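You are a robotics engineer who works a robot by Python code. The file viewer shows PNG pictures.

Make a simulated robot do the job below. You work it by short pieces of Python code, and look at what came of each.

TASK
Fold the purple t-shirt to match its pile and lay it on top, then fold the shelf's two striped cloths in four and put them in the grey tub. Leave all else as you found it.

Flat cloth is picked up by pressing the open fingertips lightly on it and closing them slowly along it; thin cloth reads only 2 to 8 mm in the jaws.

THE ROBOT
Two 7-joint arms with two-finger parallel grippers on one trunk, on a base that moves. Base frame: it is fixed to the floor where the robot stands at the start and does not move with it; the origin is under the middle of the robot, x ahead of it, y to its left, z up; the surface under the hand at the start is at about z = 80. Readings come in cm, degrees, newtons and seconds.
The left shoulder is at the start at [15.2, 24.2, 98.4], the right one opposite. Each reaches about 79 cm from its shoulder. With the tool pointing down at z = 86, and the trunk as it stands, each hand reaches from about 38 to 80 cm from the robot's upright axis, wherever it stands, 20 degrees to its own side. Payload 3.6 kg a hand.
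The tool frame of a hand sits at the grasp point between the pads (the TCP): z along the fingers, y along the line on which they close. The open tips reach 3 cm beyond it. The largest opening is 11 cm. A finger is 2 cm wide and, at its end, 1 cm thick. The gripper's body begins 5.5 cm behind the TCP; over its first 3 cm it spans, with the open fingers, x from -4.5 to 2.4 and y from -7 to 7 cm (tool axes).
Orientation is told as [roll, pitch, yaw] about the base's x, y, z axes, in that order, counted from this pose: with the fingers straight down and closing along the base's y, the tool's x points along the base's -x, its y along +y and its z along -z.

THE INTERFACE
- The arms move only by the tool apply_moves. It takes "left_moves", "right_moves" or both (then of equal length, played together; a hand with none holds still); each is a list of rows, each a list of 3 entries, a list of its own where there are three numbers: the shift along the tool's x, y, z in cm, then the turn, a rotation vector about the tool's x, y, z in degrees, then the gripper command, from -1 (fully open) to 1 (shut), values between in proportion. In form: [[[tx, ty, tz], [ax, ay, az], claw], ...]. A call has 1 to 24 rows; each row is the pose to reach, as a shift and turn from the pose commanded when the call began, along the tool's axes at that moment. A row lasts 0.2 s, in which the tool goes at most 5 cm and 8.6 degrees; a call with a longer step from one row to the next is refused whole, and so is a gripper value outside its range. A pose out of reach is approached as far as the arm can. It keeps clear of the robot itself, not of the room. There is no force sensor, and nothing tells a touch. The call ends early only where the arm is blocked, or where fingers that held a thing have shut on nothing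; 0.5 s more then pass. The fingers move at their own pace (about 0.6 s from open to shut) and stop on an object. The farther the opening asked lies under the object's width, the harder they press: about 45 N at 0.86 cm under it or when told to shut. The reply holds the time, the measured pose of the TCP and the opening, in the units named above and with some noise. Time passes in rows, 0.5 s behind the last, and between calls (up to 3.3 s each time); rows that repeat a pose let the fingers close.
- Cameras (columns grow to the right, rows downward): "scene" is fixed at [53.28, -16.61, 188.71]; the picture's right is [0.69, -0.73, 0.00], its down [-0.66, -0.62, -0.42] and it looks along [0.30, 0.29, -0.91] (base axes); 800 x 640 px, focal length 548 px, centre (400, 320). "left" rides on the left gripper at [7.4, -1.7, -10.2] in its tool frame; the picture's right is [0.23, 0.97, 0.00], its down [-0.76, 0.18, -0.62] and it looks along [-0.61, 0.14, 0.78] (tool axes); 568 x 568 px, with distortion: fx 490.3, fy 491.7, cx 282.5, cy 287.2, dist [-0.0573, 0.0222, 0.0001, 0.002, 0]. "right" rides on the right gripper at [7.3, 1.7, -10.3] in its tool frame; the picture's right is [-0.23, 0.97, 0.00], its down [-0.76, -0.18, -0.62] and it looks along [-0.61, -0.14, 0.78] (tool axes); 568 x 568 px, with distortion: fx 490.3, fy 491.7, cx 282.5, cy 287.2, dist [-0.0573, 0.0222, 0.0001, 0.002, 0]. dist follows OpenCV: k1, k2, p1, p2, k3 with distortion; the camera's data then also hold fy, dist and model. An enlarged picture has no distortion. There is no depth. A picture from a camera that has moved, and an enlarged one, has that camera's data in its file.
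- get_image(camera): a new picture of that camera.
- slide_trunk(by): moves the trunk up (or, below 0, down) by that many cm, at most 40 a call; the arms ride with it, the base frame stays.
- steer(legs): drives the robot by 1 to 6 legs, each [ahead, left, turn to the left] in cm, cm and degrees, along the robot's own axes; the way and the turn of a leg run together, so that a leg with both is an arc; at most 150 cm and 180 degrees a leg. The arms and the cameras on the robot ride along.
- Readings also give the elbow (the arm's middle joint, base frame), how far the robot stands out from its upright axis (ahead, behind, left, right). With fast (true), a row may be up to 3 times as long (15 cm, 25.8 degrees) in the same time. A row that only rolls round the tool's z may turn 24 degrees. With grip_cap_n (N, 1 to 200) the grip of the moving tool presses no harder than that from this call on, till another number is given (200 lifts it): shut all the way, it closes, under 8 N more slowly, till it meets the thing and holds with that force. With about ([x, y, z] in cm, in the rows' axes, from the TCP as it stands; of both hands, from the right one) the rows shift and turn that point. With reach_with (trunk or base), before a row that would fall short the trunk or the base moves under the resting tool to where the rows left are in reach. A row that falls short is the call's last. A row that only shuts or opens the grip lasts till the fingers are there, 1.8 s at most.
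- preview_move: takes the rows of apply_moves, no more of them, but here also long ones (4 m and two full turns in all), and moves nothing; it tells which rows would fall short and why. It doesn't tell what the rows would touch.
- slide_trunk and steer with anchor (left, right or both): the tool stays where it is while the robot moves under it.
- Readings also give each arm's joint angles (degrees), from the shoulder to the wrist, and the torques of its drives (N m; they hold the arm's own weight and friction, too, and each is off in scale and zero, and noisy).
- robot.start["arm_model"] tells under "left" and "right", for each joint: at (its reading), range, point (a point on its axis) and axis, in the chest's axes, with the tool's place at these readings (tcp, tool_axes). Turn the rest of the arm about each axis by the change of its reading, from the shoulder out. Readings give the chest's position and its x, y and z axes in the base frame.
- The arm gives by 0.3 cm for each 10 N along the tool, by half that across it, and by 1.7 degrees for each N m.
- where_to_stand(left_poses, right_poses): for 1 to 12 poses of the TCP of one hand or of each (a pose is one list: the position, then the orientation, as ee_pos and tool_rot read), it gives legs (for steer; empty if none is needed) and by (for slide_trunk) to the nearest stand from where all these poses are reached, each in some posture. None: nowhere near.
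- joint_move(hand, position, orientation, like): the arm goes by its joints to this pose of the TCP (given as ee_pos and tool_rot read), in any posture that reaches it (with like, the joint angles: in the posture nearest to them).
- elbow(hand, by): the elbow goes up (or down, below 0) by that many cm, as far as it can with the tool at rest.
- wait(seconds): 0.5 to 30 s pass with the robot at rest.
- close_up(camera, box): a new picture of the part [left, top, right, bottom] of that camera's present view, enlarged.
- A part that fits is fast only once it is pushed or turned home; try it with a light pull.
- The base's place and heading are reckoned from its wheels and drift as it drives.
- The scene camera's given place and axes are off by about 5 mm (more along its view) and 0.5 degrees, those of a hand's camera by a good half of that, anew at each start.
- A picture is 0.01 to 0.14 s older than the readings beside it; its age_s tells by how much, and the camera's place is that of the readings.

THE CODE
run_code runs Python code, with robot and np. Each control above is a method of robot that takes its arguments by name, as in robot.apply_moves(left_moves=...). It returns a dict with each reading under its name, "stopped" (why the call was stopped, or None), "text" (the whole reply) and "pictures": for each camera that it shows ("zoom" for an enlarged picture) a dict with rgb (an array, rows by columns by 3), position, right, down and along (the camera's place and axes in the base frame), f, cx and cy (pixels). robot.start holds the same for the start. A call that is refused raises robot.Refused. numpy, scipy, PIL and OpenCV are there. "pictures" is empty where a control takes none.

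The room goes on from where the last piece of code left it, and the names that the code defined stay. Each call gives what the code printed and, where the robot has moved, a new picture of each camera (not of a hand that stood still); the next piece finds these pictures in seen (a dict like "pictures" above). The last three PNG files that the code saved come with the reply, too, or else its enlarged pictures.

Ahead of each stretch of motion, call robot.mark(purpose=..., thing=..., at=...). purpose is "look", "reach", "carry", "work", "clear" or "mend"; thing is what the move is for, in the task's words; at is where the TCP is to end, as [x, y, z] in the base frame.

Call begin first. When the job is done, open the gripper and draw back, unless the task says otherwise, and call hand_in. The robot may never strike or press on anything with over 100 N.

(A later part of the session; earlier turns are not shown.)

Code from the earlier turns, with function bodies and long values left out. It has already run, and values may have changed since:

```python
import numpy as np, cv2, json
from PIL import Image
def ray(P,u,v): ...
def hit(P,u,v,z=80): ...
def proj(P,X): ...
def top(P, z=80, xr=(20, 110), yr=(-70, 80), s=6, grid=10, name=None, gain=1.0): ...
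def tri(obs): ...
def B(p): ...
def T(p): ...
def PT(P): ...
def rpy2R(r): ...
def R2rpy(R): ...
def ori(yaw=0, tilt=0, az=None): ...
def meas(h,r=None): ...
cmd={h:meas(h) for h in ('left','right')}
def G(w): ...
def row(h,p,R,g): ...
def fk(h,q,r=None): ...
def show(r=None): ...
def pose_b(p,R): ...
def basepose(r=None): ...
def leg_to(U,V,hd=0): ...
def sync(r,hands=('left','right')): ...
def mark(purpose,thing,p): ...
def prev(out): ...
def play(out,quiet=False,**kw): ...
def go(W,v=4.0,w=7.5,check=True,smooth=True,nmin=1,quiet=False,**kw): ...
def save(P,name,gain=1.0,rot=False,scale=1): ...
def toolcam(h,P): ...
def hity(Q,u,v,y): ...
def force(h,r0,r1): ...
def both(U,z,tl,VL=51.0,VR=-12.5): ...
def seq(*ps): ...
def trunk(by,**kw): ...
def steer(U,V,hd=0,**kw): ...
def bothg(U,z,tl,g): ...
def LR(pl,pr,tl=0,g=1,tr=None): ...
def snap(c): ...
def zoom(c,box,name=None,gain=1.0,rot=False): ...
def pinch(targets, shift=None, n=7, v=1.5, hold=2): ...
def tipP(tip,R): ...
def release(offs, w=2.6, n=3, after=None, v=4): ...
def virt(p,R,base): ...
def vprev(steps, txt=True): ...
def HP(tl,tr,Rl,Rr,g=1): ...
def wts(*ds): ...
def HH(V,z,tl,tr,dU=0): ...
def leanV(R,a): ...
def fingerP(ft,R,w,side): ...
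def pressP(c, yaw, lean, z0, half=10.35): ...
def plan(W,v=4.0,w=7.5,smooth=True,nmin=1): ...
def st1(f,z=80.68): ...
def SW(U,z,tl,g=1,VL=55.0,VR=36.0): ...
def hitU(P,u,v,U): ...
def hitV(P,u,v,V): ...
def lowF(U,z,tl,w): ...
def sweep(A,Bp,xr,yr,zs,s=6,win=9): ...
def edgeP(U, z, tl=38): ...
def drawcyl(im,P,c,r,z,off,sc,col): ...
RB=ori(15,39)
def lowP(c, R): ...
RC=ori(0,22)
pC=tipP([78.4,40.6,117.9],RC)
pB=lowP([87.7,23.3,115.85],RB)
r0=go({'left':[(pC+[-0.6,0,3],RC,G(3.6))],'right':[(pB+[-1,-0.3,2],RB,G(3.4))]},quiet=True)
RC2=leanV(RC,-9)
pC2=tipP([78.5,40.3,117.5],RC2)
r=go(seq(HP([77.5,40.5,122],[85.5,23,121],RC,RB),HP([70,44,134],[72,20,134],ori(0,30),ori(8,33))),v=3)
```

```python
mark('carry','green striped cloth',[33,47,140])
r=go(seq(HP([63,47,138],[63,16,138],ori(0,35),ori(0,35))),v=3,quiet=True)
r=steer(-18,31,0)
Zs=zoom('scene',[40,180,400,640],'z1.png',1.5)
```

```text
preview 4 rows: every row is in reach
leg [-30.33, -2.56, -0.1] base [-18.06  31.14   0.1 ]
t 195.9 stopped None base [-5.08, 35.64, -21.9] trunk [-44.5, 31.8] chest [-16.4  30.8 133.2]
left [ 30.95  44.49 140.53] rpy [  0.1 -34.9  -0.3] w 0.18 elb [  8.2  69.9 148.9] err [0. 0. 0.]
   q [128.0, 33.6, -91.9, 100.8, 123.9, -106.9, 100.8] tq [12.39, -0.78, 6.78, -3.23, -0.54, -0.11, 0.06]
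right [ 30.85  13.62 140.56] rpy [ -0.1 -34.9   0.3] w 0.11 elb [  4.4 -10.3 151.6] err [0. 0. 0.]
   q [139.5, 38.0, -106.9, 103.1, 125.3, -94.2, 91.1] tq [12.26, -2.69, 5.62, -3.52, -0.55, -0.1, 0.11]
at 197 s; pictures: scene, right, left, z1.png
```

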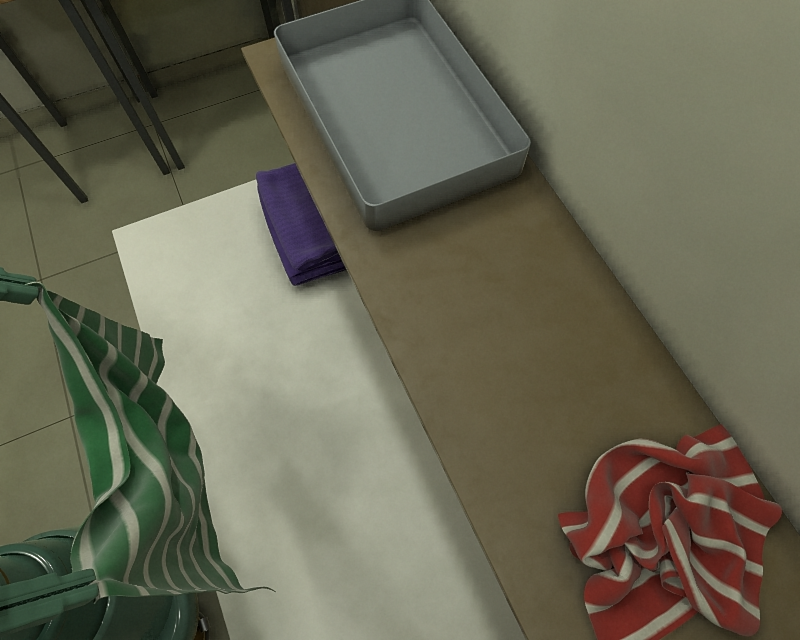

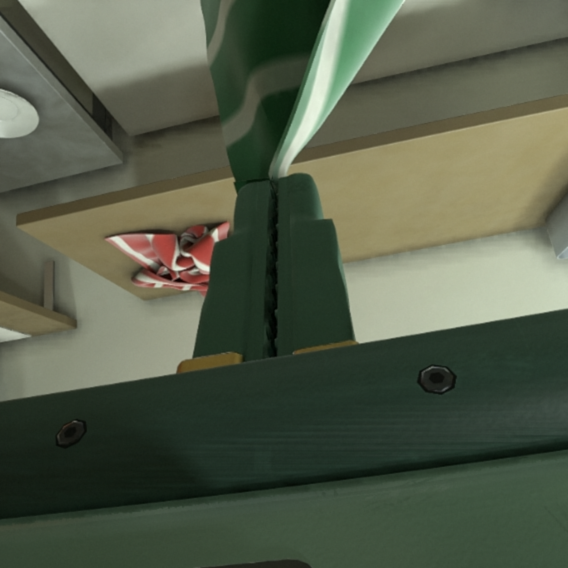

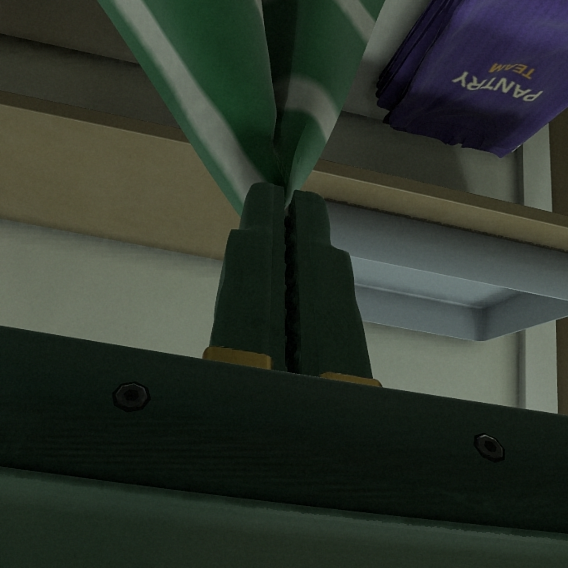

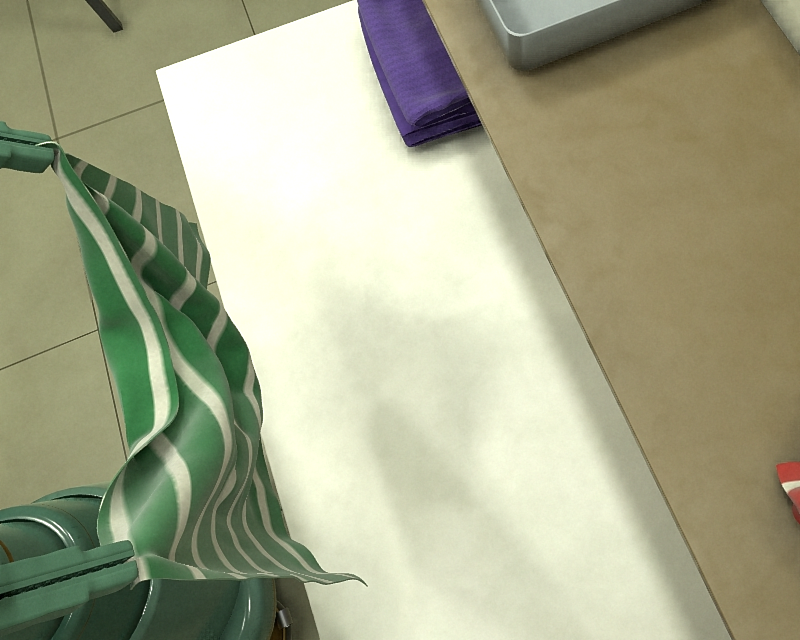

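```python
Zs=zoom('scene',[0,250,320,640],'z1.png',1.5)
def front(P,U,vr,zr,s=12,grid=5,name=None,gain=1.5):
    vs=np.arange(vr[1],vr[0],-1/s); zs=np.arange(zr[1],zr[0],-1/s); Zz,Vv=np.meshgrid(zs,vs,indexing='ij')
    uv=proj(P,np.stack([np.full_like(Zz,U),Vv,Zz],-1)).astype(np.float32)
    im=np.clip(cv2.remap(np.ascontiguousarray(P['rgb']),uv[...,0],uv[...,1],cv2.INTER_LINEAR)*float(gain),0,255).astype(np.uint8)
    for z in range(int(np.ceil(zr[0]/grid))*grid,int(zr[1])+1,grid):
        r=int((zr[1]-z)*s); cv2.line(im,(0,r),(im.shape[1],r),(200,200,0),1); cv2.putText(im,str(z),(2,r-2),0,0.4,(255,255,0),1)
    for v in range(int(np.ceil(vr[0]/grid))*grid,int(vr[1])+1,grid):
        c=int((vr[1]-v)*s); cv2.line(im,(c,0),(c,im.shape[0]),(200,200,0),1); cv2.putText(im,str(v),(c+2,12),0,0.4,(255,255,0),1)
    if name: Image.fromarray(im).save(name)
    return im
front(Zs,33,(0,58),(88,145),name='t1.png');
```

```text
at 200 s; pictures: z1.png, t1.png
```

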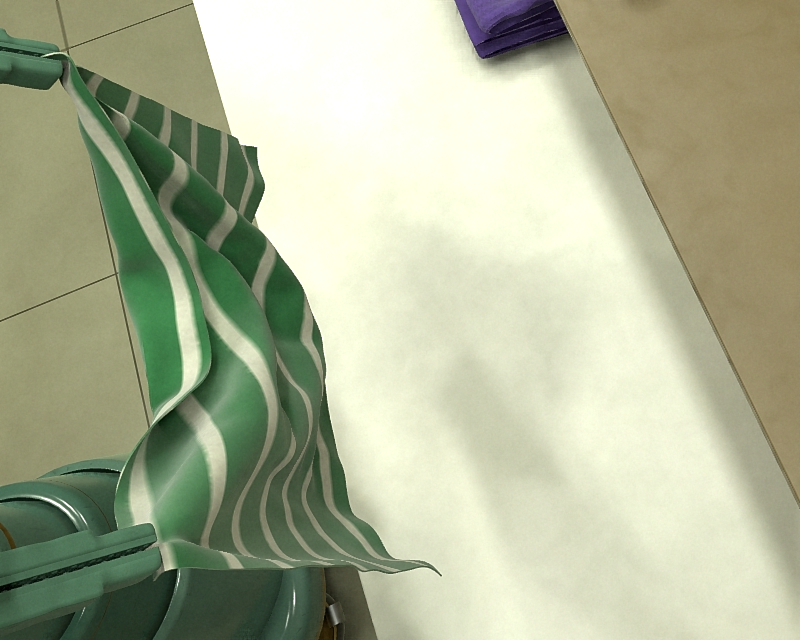

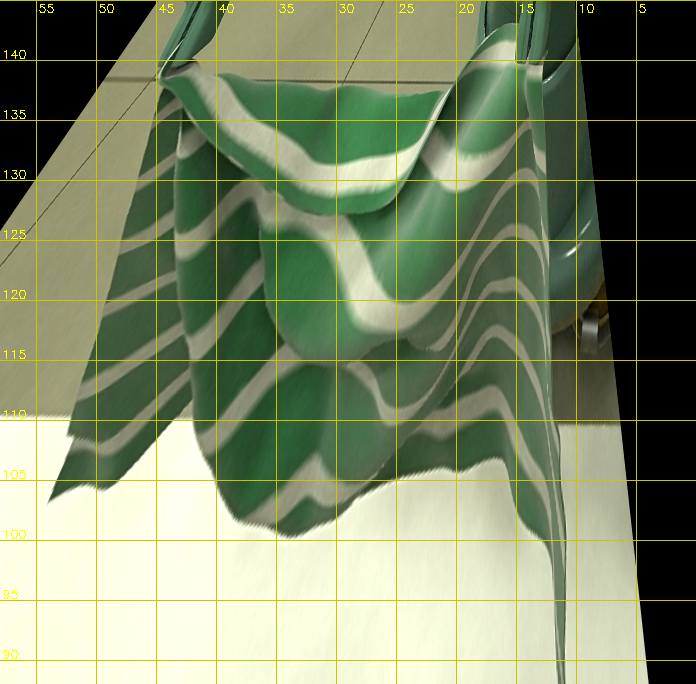

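```python
def CL(U,z,half,tl,Vc=29.0,yl=-75,yr=-55,g=1): return HP([U,Vc+half,z],[U,Vc-half,z],ori(yl,tl,0),ori(yr,tl,0),g)
mark('work','green striped cloth',[30,46.5,130])
r=go(seq(CL(31,127,17.5,25)),v=3,w=7)
Zs=zoom('scene',[0,250,320,640],'z1.png',1.5); front(Zs,31,(0,58),(80,135),name='t1.png');
```

```text
preview 11 rows: every row is in reach
t 203.7 stopped None base [-5.07, 35.64, -21.9] trunk [-44.5, 31.8] chest [-16.3  30.9 133.2]
left [ 29.97  46.58 129.59] rpy [ 24.1  -6.2 -76.3] w 0.18 elb [ 10.5  72.4 140.6] err [ 0.24  0.08 -0.13]
   q [108.9, 39.0, -84.0, 108.8, 120.8, -113.2, 31.4] tq [12.61, -1.17, 7.55, -2.07, -0.34, -0.11, -0.02]
right [ 29.99  11.51 129.56] rpy [ 21.  -14.2 -57.5] w 0.11 elb [  4.8 -11.6 149.9] err [ 0.26  0.01 -0.16]
   q [137.8, 40.4, -120.8, 110.7, 121.7, -81.2, 142.8] tq [12.52, -3.74, 5.79, -3.42, -0.35, -0.12, 0.09]
at 204 s; pictures: scene, right, left, z1.png, t1.png
```

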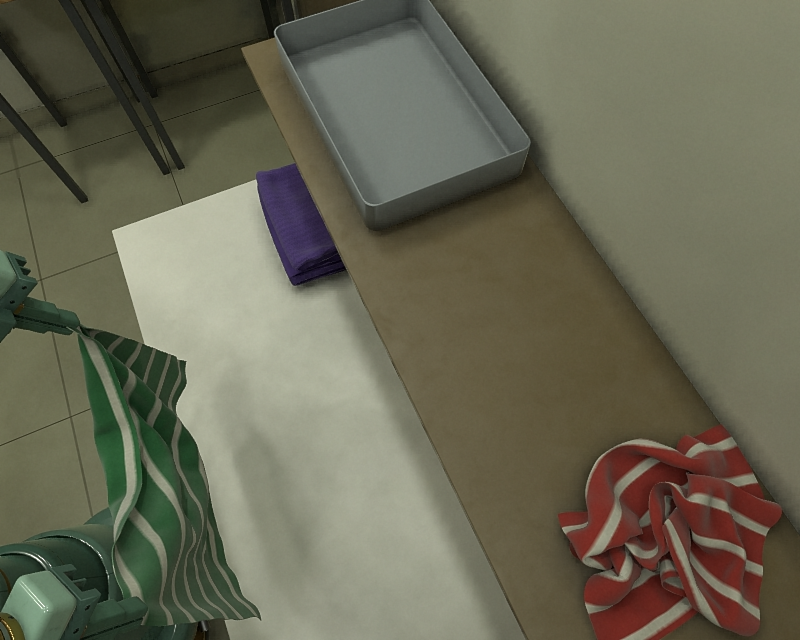

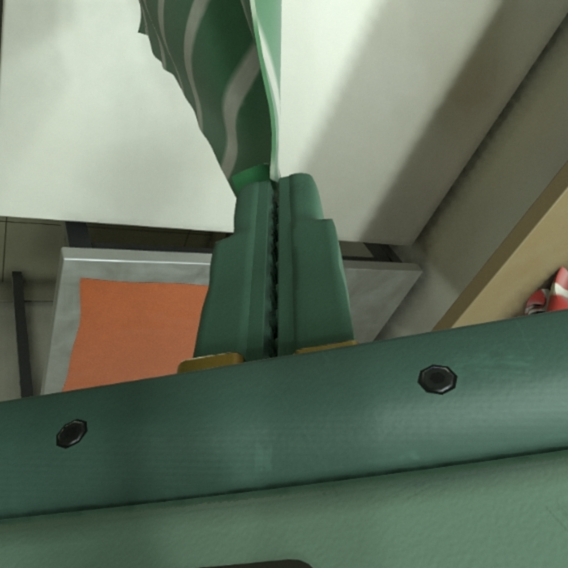

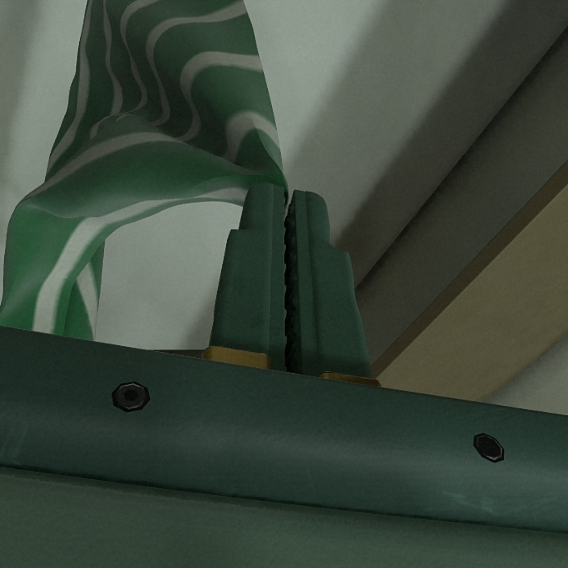

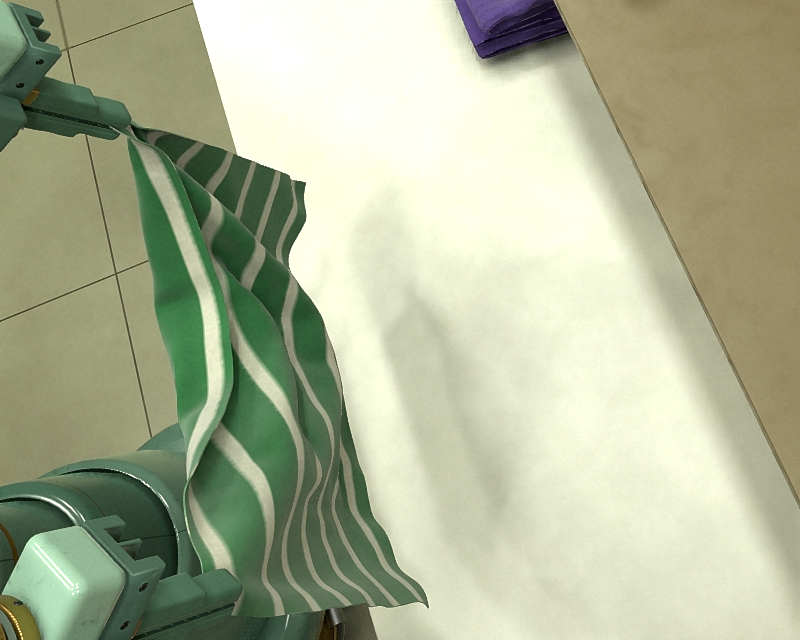

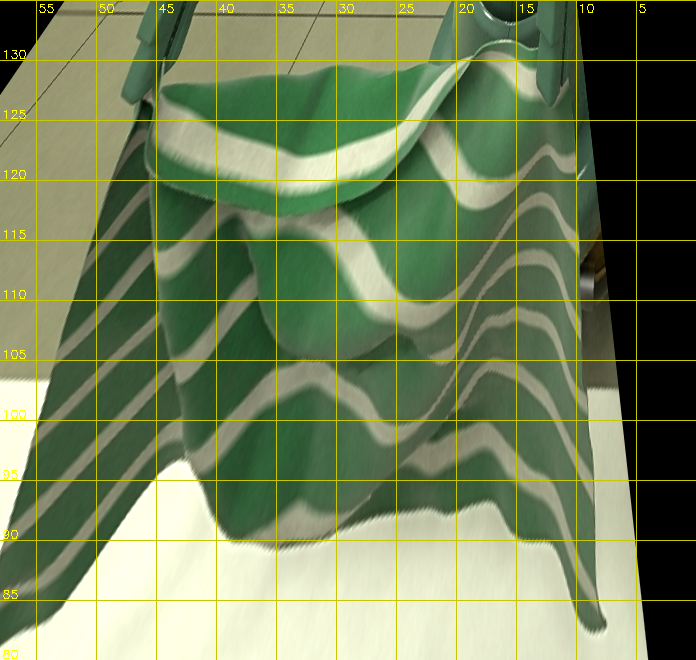

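```python
r=go(seq(CL(29,125,19.5,25)),v=1.5,w=7)
Zs=zoom('scene',[0,250,320,640],'z1.png',1.5)
```

```text
preview 3 rows: every row is in reach
t 205.1 stopped None base [-5.07, 35.64, -21.9] trunk [-44.5, 31.8] chest [-16.3  30.8 133.2]
left [ 27.91  48.53 127.6 ] rpy [ 24.1  -6.3 -76.3] w 0.18 elb [  9.   74.8 139.4] err [ 0.18  0.03 -0.12]
   q [107.1, 44.4, -84.4, 115.9, 118.9, -111.8, 32.4] tq [12.48, -1.38, 7.2, -2.09, -0.24, -0.23, -0.01]
right [ 27.9    9.53 127.61] rpy [ 21.1 -14.2 -57.5] w 0.11 elb [  3.3 -14.  148.7] err [ 0.17  0.03 -0.11]
   q [138.4, 45.9, -122.7, 117.6, 117.7, -80.5, 144.6] tq [11.94, -4.46, 5.75, -3.4, -0.27, -0.21, 0.07]
at 206 s; pictures: scene, right, left, z1.png
```

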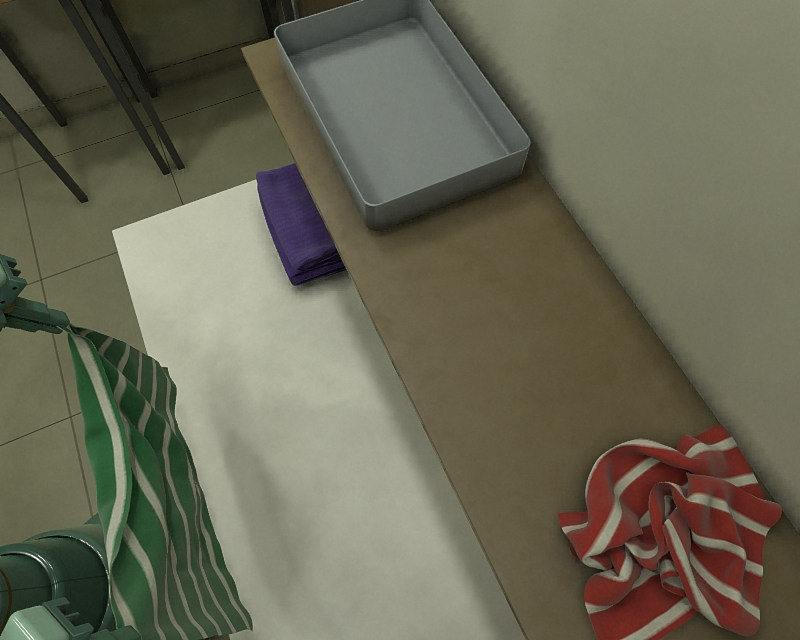

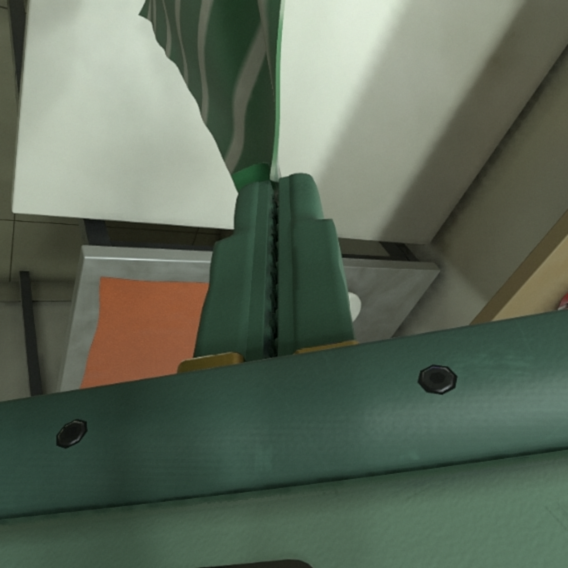

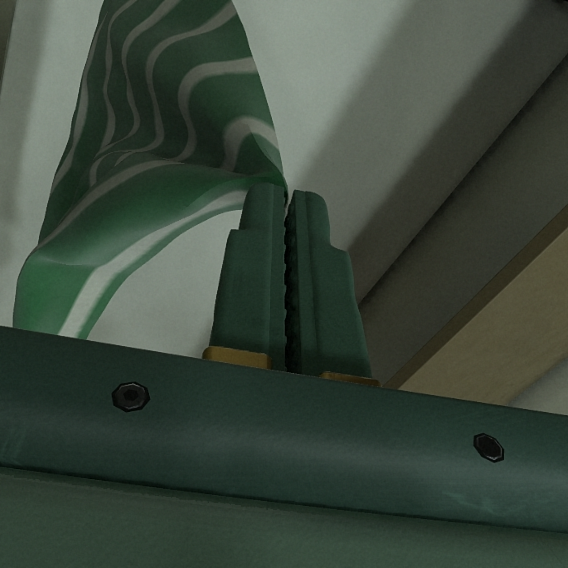

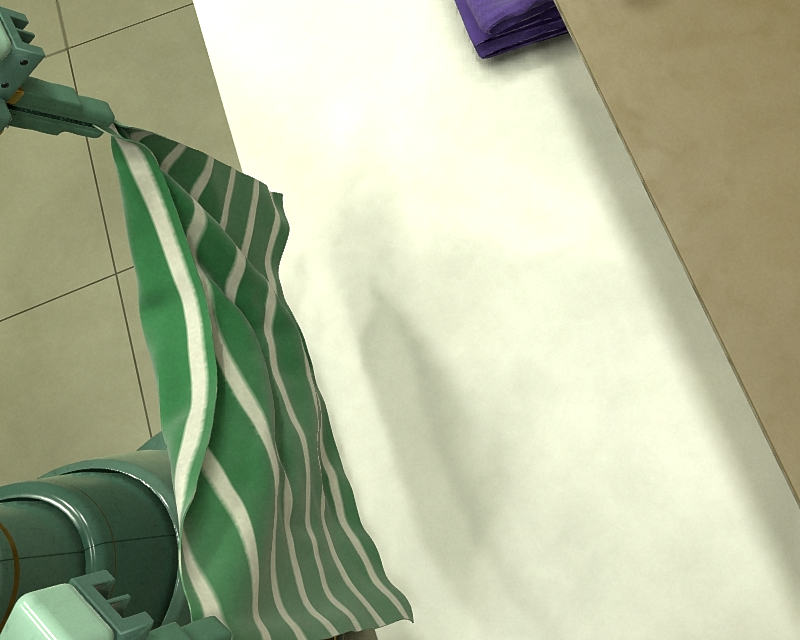

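```python
r=go(seq(CL(25,124,20.4,22,Vc=30)),v=1.5,w=7)
Zs=zoom('scene',[0,250,320,640],'z1.png',1.5)
```

```text
preview 3 rows: every row is in reach
t 208.9 stopped None base [-5.07, 35.64, -21.9] trunk [-44.5, 31.8] chest [-16.3  30.9 133.2]
left [ 24.    50.43 126.68] rpy [ 21.4  -5.6 -75.9] w 0.18 elb [  6.9  77.1 139.4] err [ 0.13  0.03 -0.1 ]
   q [108.7, 50.1, -85.5, 123.7, 123.4, -112.4, 35.2] tq [10.53, -0.97, 6.98, -1.85, -0.31, -0.14, -0.04]
right [ 24.12   9.64 126.61] rpy [ 18.3 -12.5 -57.1] w 0.11 elb [  2.1 -14.8 148.9] err [ 0.24  0.04 -0.17]
   q [141.0, 47.8, -123.9, 124.2, 120.5, -82.0, 148.6] tq [11.41, -4.84, 5.78, -3.35, -0.26, -0.25, 0.06]
at 210 s; pictures: scene, right, left, z1.png
```

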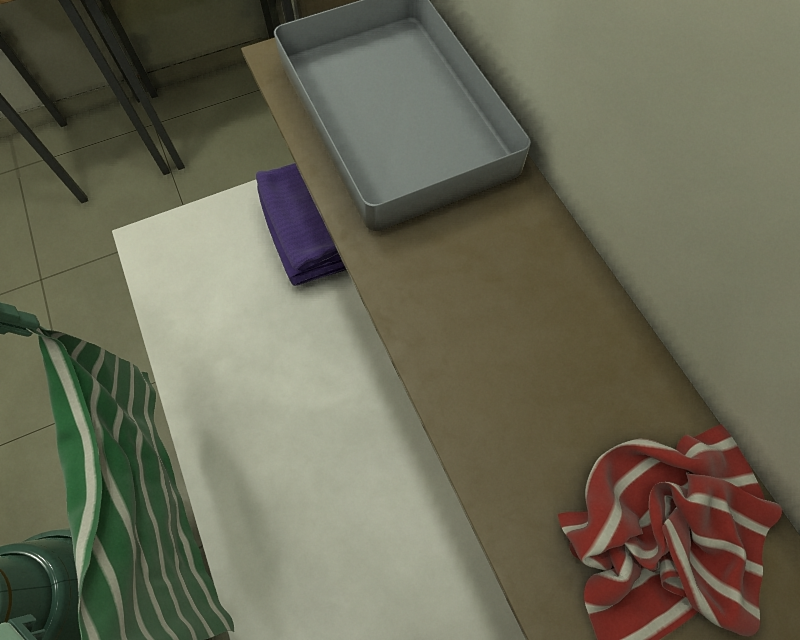

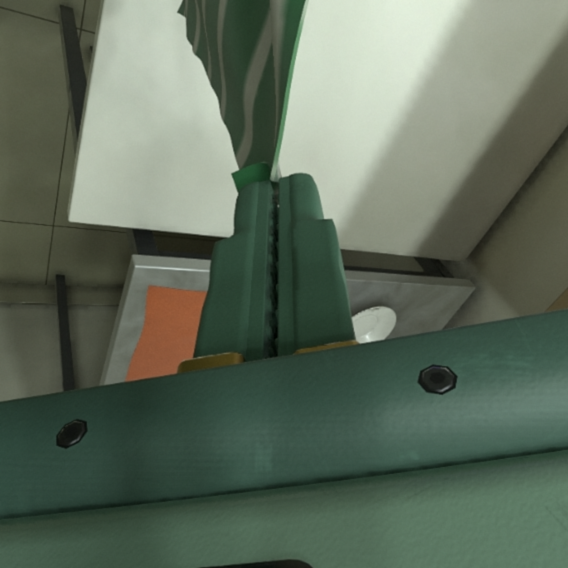

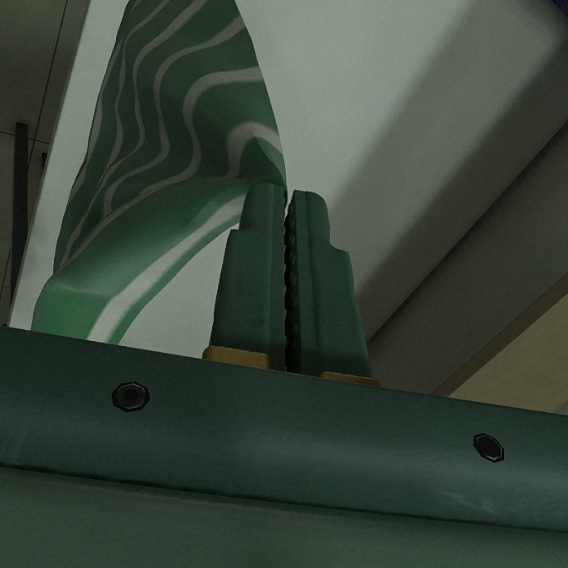

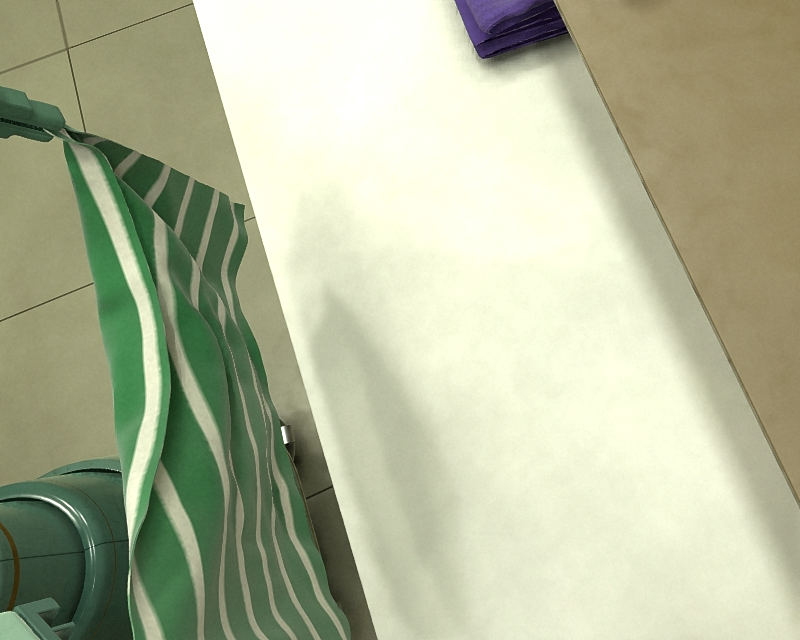

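```python
def tip(h): p,R=meas(h); return p+3*R[:,2]
def overlay(P,lines,name=None,gain=1.5):
    im=np.clip(P['rgb']*float(gain),0,255).astype(np.uint8).copy()
    for pts,col in lines:
        uv=proj(P,pts)
        for a,b in zip(uv[:-1],uv[1:]):
            if max(abs(a).max(),abs(b).max())<5000: cv2.line(im,tuple(a.astype(int).tolist()),tuple(b.astype(int).tolist()),col,1)
    if name: Image.fromarray(im).save(name)
    return im
t=np.linspace(0,1,30)[:,None]; a,b=tip('left'),tip('right')
ln=[(a+(b-a)*t-np.array([0,0,s])*4*t*(1-t),c) for s,c in ((0,(255,0,0)),(3,(255,255,0)),(6,(0,128,255)))]
L18=snap('left'); overlay(L18,ln,'z1.png',2.0); overlay(Zs,ln,'z2.png');
```

```text
at 211 s; pictures: z1.png, z2.png
```

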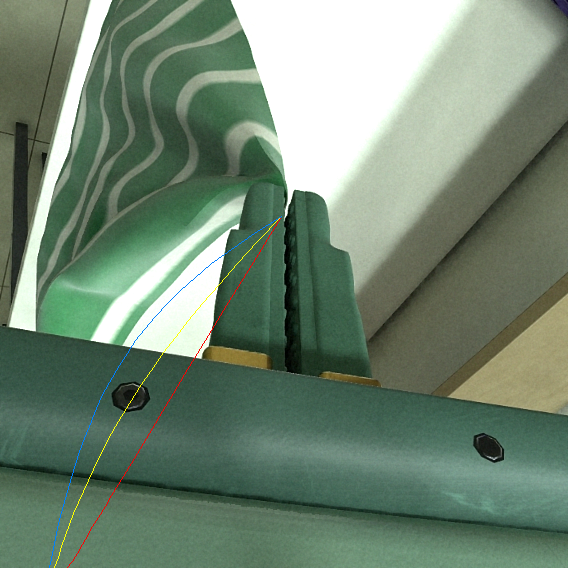

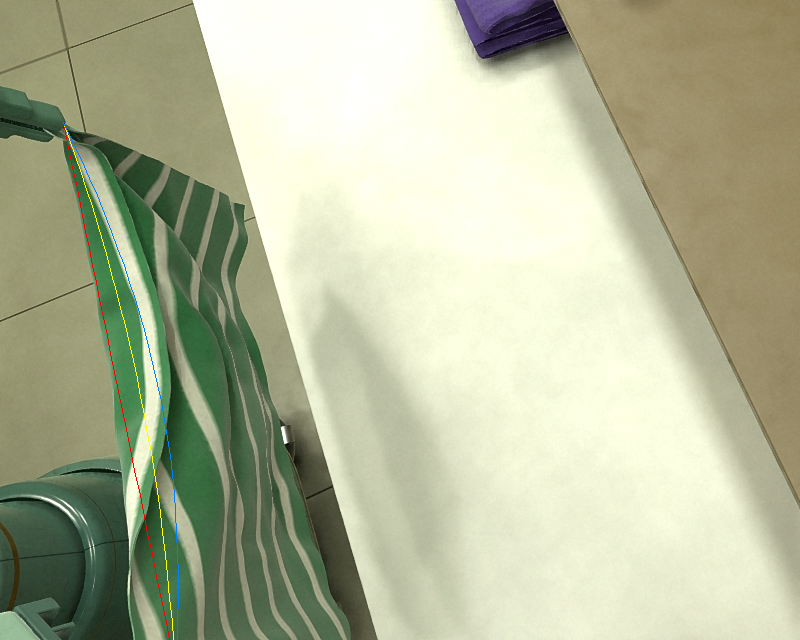

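```python
def curve3(A,ptsA,Bp,ptsB,dr=(5,60)):
    ptsB=np.array(ptsB,float); s=np.r_[0,np.cumsum(np.linalg.norm(np.diff(ptsB,axis=0),axis=1))]; ss=np.linspace(0,s[-1],600)
    C=np.c_[np.interp(ss,s,ptsB[:,0]),np.interp(ss,s,ptsB[:,1])]; out=[]
    for u,v in ptsA:
        o,d=ray(A,u,v); ts=np.linspace(*dr,600); X=o+ts[:,None]*d; uv=proj(Bp,X)
        D=np.linalg.norm(uv[:,None]-C[None],axis=2).min(1); 
        loc=[i for i in range(1,599) if D[i]<=D[i-1] and D[i]<D[i+1] and D[i]<3]
        out.append([X[i].round(1).tolist() for i in loc])
    return out
eb=[(70,138),(85,143),(103,152),(130,205),(155,275),(168,350),(167,420),(155,480),(135,560),(132,620)]
for x in curve3(L18,[(240,218),(200,243),(160,285),(130,322),(120,340)],Zs,eb): print(x)
print(a,b)
for n,(l,s_) in dict(s2=((278,140),(135,152)),s3=((260,73),(168,166))).items(): print(n,tri([(L18,*l),(Zs,*s_)]))
```

```text
[[26.2, 47.6, 120.2]]
[[26.2, 44.5, 118.2]]
[[26.1, 40.0, 116.7]]
[[25.8, 36.0, 115.9]]
[[25.7, 34.3, 115.8]]
[ 25.13277695  50.43711036 123.90016322] [ 25.24218438   9.62986415 123.82923909]
s2 (array([ 27.42926229,  49.89587659, 117.47412038]), [0.3503272387245618, 0.35032723872454463])
s3 (array([ 27.86334965,  50.65365759, 112.22046537]), [0.4497457860209568, 0.4497457860209556])
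at 211 s; pictures: none, as the robot has not moved
```

```python
r=go(seq(CL(21,120,21.6,18,Vc=31),CL(20,112,22.25,15,Vc=31)),v=2.5,w=7)
Zs=zoom('scene',[0,300,272,640],None,1.5)
a,b=tip('left'),tip('right'); ln=[(a+(b-a)*t-np.array([0,0,s])*4*t*(1-t),c) for s,c in ((0,(255,0,0)),(3,(255,255,0)),(6,(0,128,255)))]
L18=snap('left'); overlay(L18,ln,'z1.png',2.0); overlay(Zs,ln,'z2.png');
```

```text
preview 6 rows: every row is in reach
t 213.1 stopped None base [-5.07, 35.64, -21.9] trunk [-44.5, 31.8] chest [-16.3  30.9 133.2]
left [ 19.46  53.3  114.73] rpy [ 14.5  -3.6 -75.4] w 0.18 elb [  4.2  80.2 133.2] err [ 0.24  0.05 -0.17]
   q [93.2, 58.9, -90.3, 133.9, 108.3, -104.3, 33.2] tq [9.54, -0.53, 6.88, -0.43, -0.17, -0.03, -0.04]
right [ 19.4    8.81 114.8 ] rpy [ 12.3  -8.5 -56. ] w 0.11 elb [  4.3 -16.  144.1] err [ 0.18  0.06 -0.1 ]
   q [128.5, 50.6, -130.7, 134.2, 103.4, -75.1, 156.9] tq [10.69, -3.42, 5.03, -0.99, -0.27, -0.2, 0.05]
at 214 s; pictures: scene, right, left, z1.png, z2.png
```

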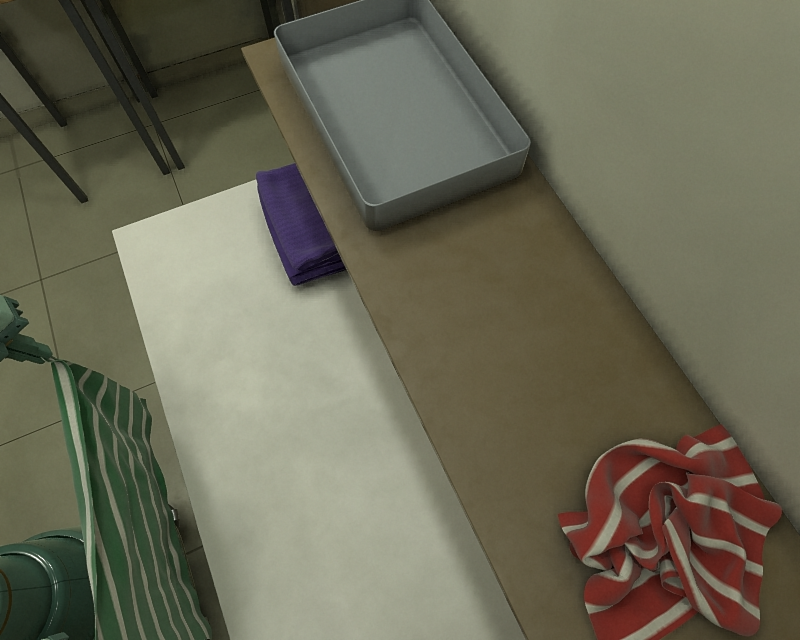

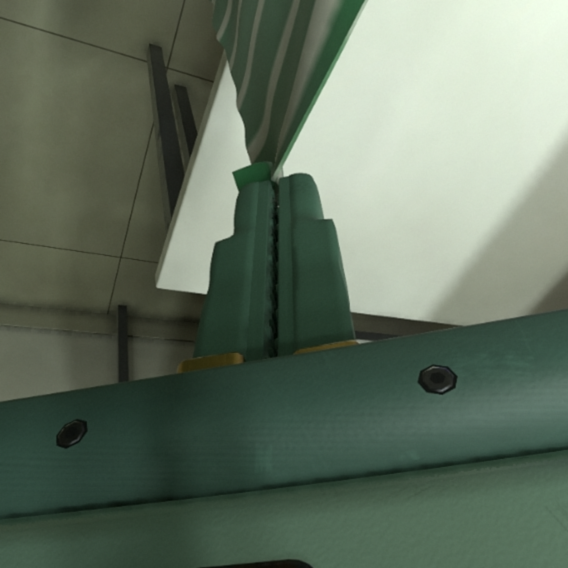

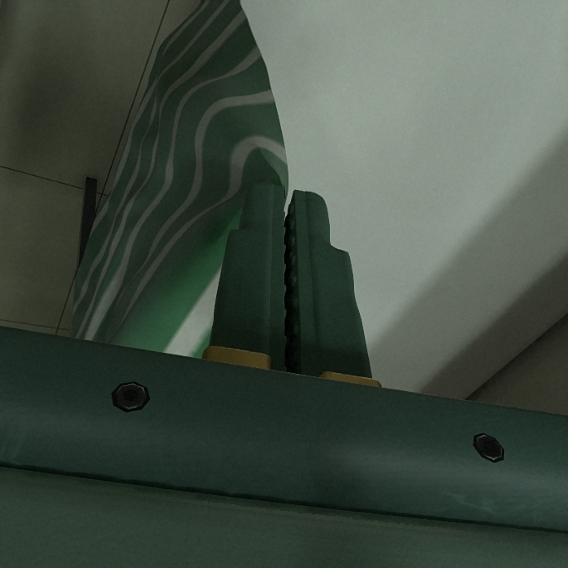

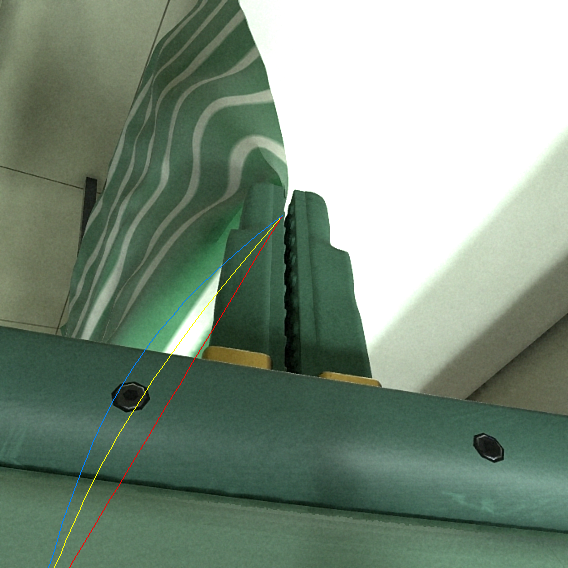

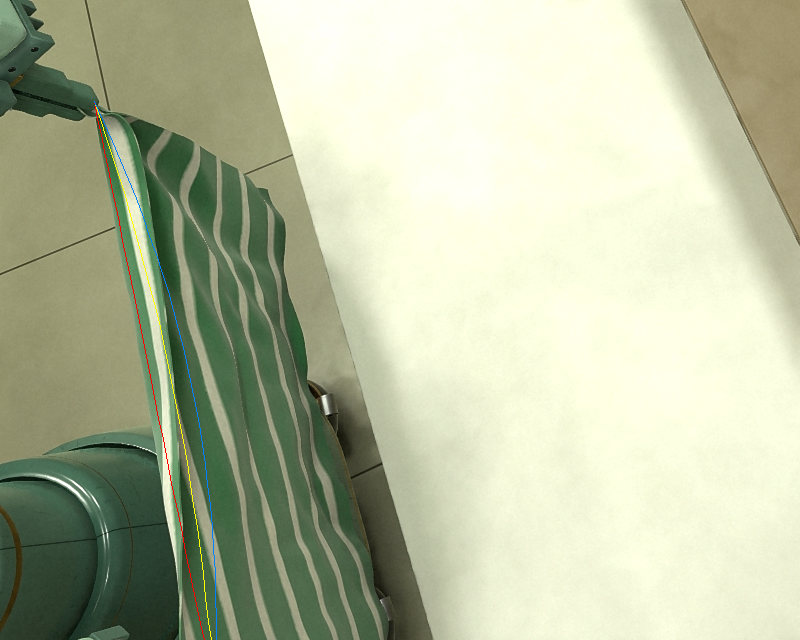

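```python
Vc=31; HW=22.4
b1=(-2,31,0)
ok=vprev([(basepose(),CL(20,99,HW,12,Vc)),(b1,CL(56,96,HW,20,Vc)),(b1,CL(42,93,HW,5,Vc)),(b1,CL(29,82,HW,-10,Vc))])
mark('work','green striped cloth',[55,53.4,99])
if ok:
    r=go(seq(CL(20,99,HW,12,Vc)),v=3.5,quiet=True)
    r=steer(*b1)
    dv=(tip('left')[1]+tip('right')[1])/2
    r=go(seq(CL(55,96,HW,20,Vc)),v=2.5)
    S19=snap('scene'); top(S19,z=80.2,xr=(18,66),yr=(0,62),s=14,grid=5,name='t1.png',gain=1.3)
```

```text
every row is in reach
preview 4 rows: every row is in reach
leg [16.05, -0.16, -0.1] base [-2.33 30.9  -0.3 ]
t 219.8 stopped None base [9.41, 29.52, -22.3] trunk [-44.5, 31.8] chest [ -0.4  30.8 133.1]
left [ 35.46  53.25 101.79] rpy [ 11.5  -3.  -75.4] w 0.18 elb [ 20.1  79.2 126.2] err [0. 0. 0.]
   q [73.2, 56.2, -93.7, 125.9, 85.0, -92.0, 26.5] tq [10.06, 1.76, 6.78, 1.63, -0.02, -0.11, 0.02]
right [ 35.31   8.44 101.78] rpy [ 10.   -6.8 -55.6] w 0.11 elb [ 23.2 -15.9 133.8] err [0. 0. 0.]
   q [99.3, 50.5, -124.8, 126.2, 81.5, -72.7, 159.4] tq [11.64, -1.56, 5.35, 0.92, -0.11, -0.2, 0.07]
preview 8 rows: every row is in reach
t 222.6 stopped None base [9.41, 29.52, -22.3] trunk [-44.5, 31.8] chest [ -0.5  30.8 133.1]
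left [53.91 53.45 98.9 ] rpy [ 19.4  -5.1 -75.8] w 0.18 elb [ 26.1  71.8 123.5] err [-0.06  0.05  0.08]
   q [71.3, 38.0, -86.9, 83.4, 79.7, -76.5, -1.6] tq [14.22, 1.65, 7.34, 1.59, -0.3, 0.08, 0.05]
right [53.87  8.56 98.9 ] rpy [ 16.4 -11.4 -56.6] w 0.11 elb [ 28.6  -8.7 130.4] err [-0.11 -0.04  0.08]
   q [90.0, 34.0, -116.7, 83.0, 87.1, -58.7, 131.0] tq [16.56, -1.27, 5.98, -0.94, -0.31, 0.0, 0.1]
at 223 s; pictures: scene, right, left, t1.png
```

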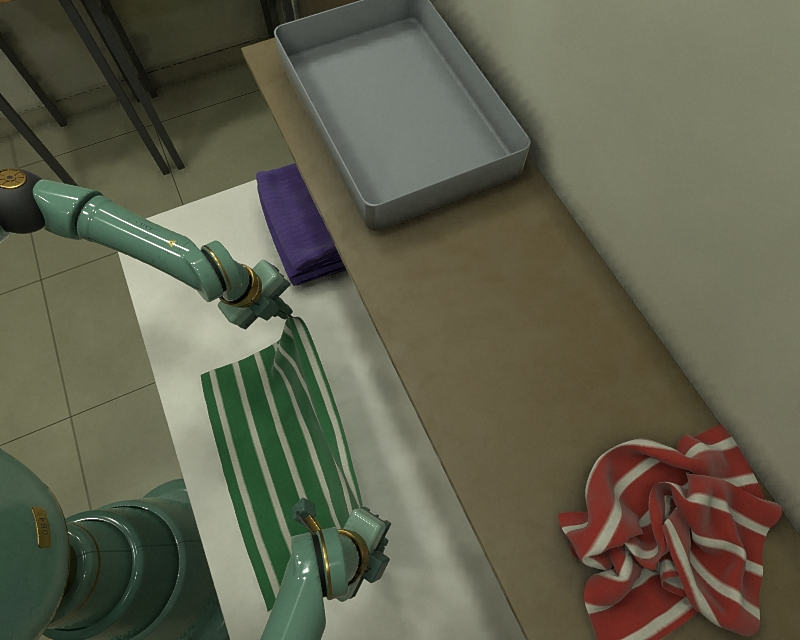

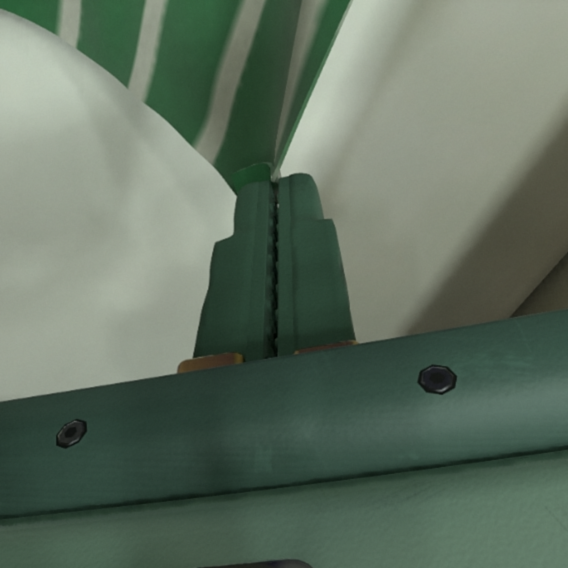

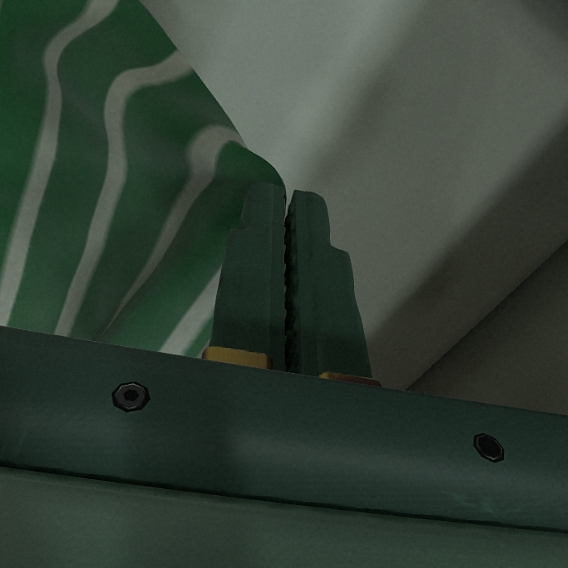

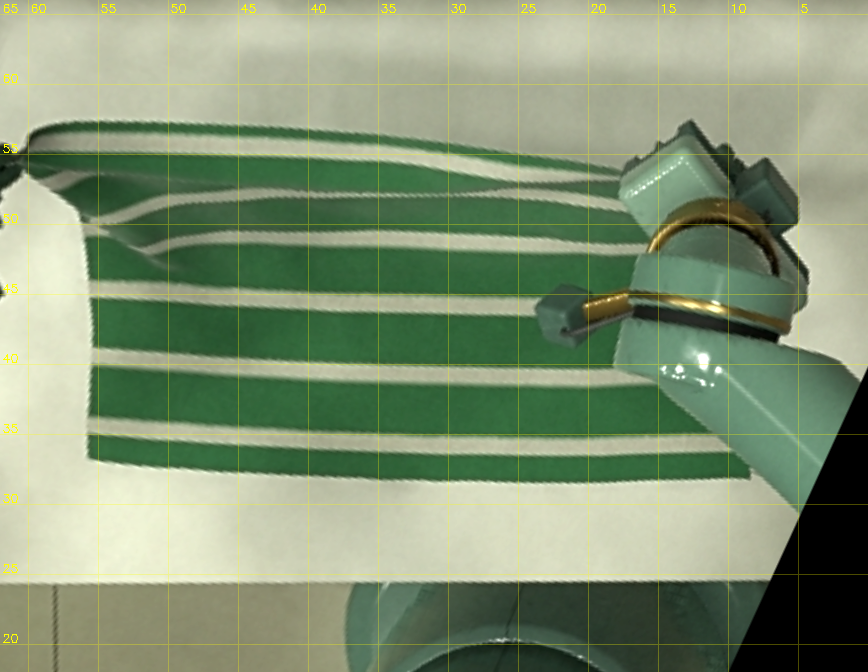

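```python
print('left tip scene',hit(S19,293,318,96).round(1),tip('left').round(1))
def CL2(U,z,tl,dU=0.9,VL=53.9,VR=9.1,g=1): return HP([U+dU,VL,z],[U-dU,VR,z],ori(-80,tl,0),ori(-60,tl,0),g)
mark('work','green striped cloth',[34,54,84])
r=go(seq(CL2(47.5,93.8,20,0.3),CL2(40,88.3,22,0.7),CL2(34.6,82.6,25)),v=2.2)
Zs=zoom('scene',[170,340,400,630],'z1.png',1.3); top(Zs,z=80.4,xr=(24,56),yr=(2,62),s=16,grid=2,name='t1.png',gain=1.3);
```

```text
left tip scene [55.3 51.9 96. ] [54.9 53.4 96.1]
preview 12 rows: every row is in reach
t 226.4 stopped None base [9.41, 29.52, -22.3] trunk [-44.5, 31.8] chest [ -0.5  30.8 133.1]
left [34.24 53.91 85.31] rpy [ 24.4  -4.2 -80.9] w 0.18 elb [ 16.8  77.2 117. ] err [ 0.01  0.01 -0.01]
   q [47.5, 50.5, -97.0, 110.2, 36.1, -69.8, 25.2] tq [8.74, 3.22, 5.51, 3.36, -0.22, -0.18, -0.04]
right [32.34  9.13 85.36] rpy [ 22.2 -12.  -62.3] w 0.11 elb [ 16.2 -15.3 116.2] err [-0.09  0.03  0.04]
   q [45.1, 49.5, -96.7, 112.9, 34.1, -73.7, 168.6] tq [9.19, 3.04, 4.01, 3.59, -0.25, -0.2, 0.06]
at 226 s; pictures: scene, right, left, z1.png, t1.png
```

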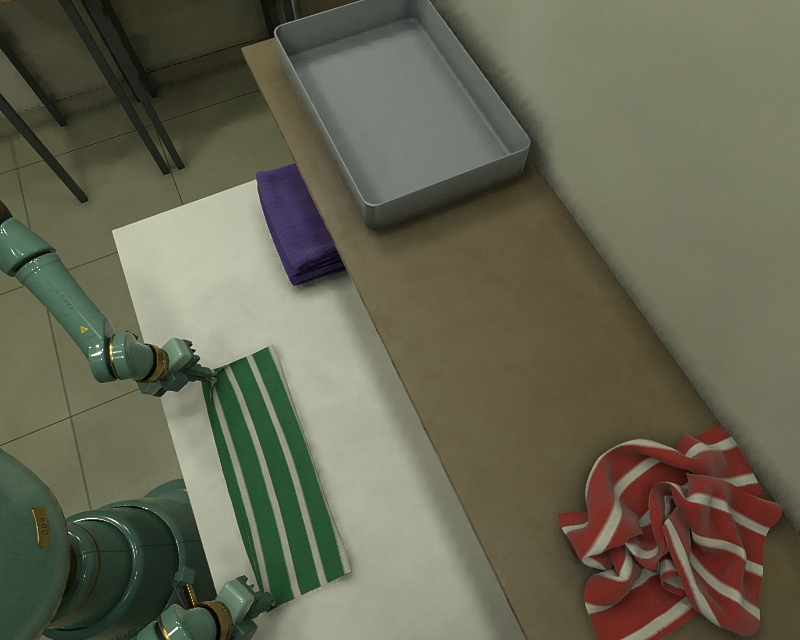

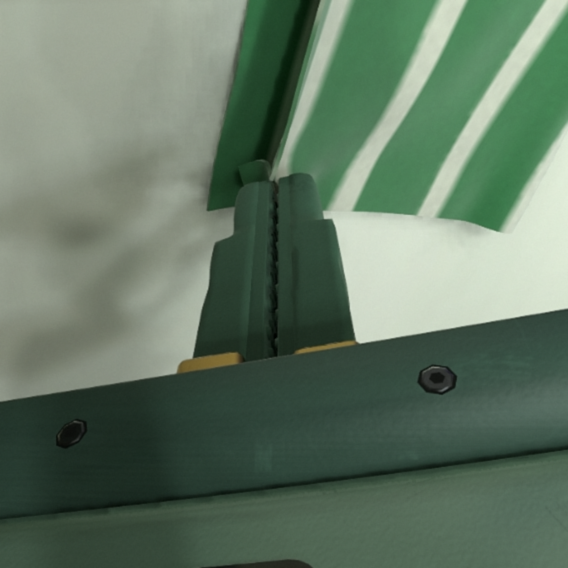

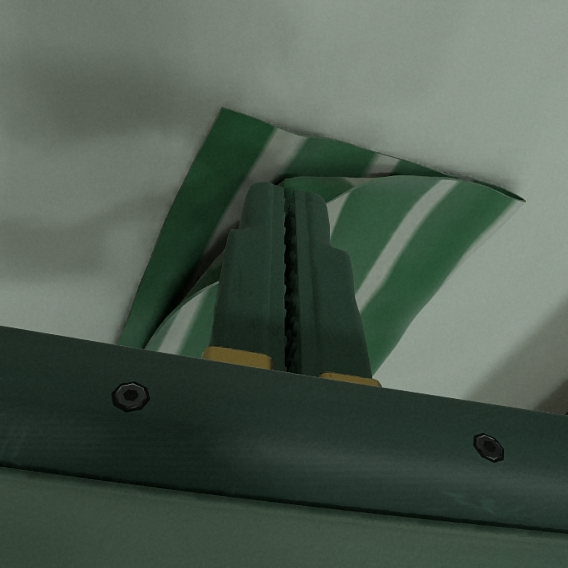

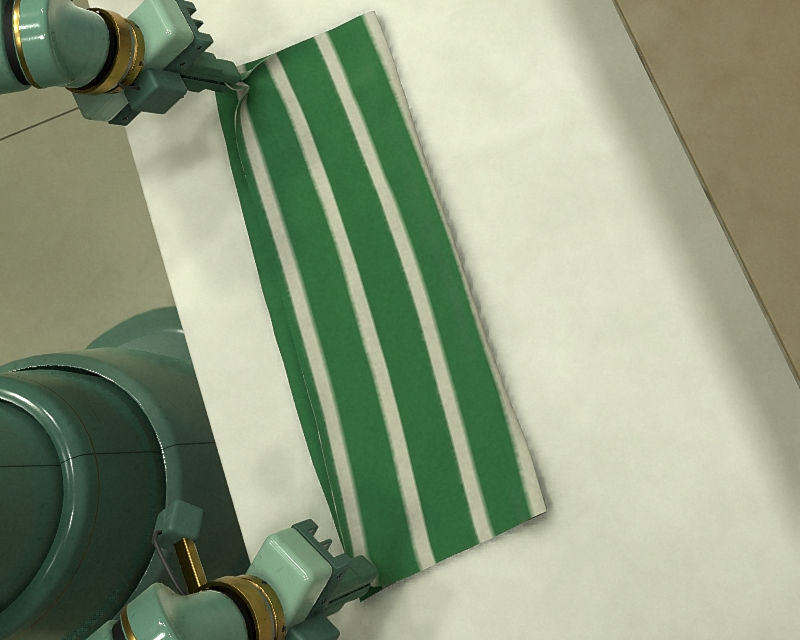

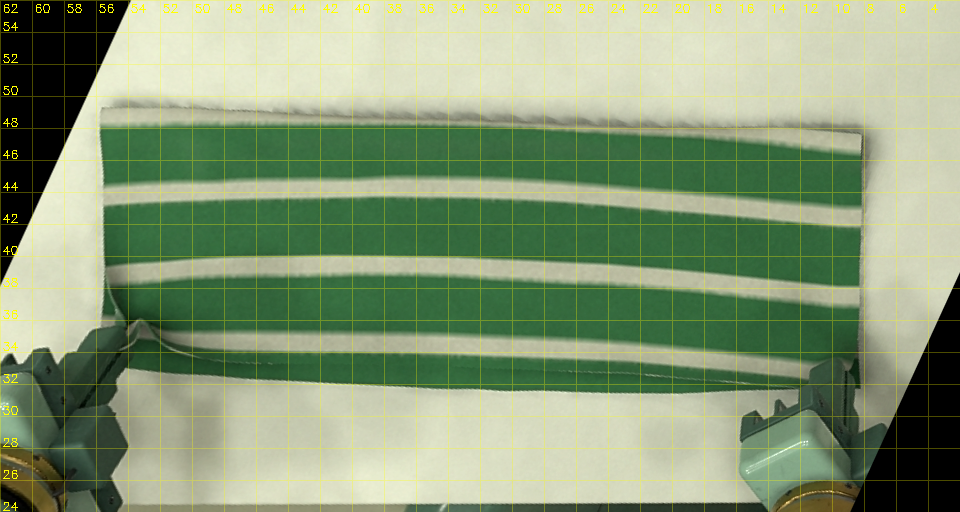

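```python
r=go(seq(CL2(33.7,81.6,25)),v=1.5,quiet=True)
mark('clear','green striped cloth',[33,54,90])
r=release({'left':[-0.9,0,0.6],'right':[-0.6,0,0.6]},w=2.4,after={h:[(cmd[h][0]+[-2.2,0,1.5],),(cmd[h][0]+[-2,0,6.5],)] for h in cmd})
Zs=zoom('scene',[170,340,400,630],'z1.png',1.3); top(Zs,z=80.3,xr=(24,56),yr=(2,62),s=16,grid=2,name='t1.png',gain=1.3)
def RP(Un,Uf,V,z,w,ln=12,lf=-8):
    Rl=ori(-180,lf,0); Rr=ori(0,ln)
    return {'left':(lowP([Uf,V,z],Rl),Rl,G(w) if w>0 else 1.0),'right':(lowP([Un,V,z],Rr),Rr,G(w) if w>0 else 1.0)}
midp={'left':(np.array([44,42,90.]),ori(-130,5,0),G(4)),'right':(np.array([33,22,90.]),ori(-30,15,0),G(4))}
b=basepose()
for ln,lf in ((12,-8),(15,0),(5,-12)):
    print(ln,lf); vprev([(b,midp),(b,RP(34,46.5,32,84,5.5,ln,lf)),(b,RP(34,46.5,32,80,5.5,ln,lf)),(b,RP(34,46.5,32,92,0,ln,lf))])
```

```text
preview 1 rows: every row is in reach
preview 6 rows: every row is in reach
t 228.8 stopped None base [9.41, 29.52, -22.3] trunk [-44.5, 31.8] chest [ -0.5  30.8 133.1]
left [31.24 53.94 90.79] rpy [ 24.5  -4.4 -80.8] w 2.38 elb [ 15.3  79.5 119.3] err [-0.09  0.04 -0.03]
   q [48.6, 56.9, -95.6, 124.7, 40.3, -80.0, 29.4] tq [7.94, 3.34, 5.7, 3.62, -0.25, -0.2, 0.0]
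right [29.41  9.07 90.8 ] rpy [ 22.  -12.  -62.2] w 2.42 elb [ 10.  -16.9 114.2] err [-0.13 -0.03 -0.02]
   q [24.6, 53.6, -70.4, 127.0, 39.1, -88.7, 160.6] tq [7.22, 3.58, 3.89, 4.33, -0.32, -0.11, 0.0]
12 -8
    left hand would fall short: row 3 (row 3: the arm is stretched; short by 1.0 cm and 0.0 degrees; another posture of the arm reaches the last pose; with reach_with the robot looks for a place from which the rows are in reach)
15 0
    every row is in reach
5 -12
    left hand would fall short: row 3 (row 3: the arm is stretched; short by 3.7 cm and 0.0 degrees; another posture of the arm reaches the last pose; with reach_with the robot looks for a place from which the rows are in reach)
at 229 s; pictures: scene, right, left, z1.png, t1.png
```

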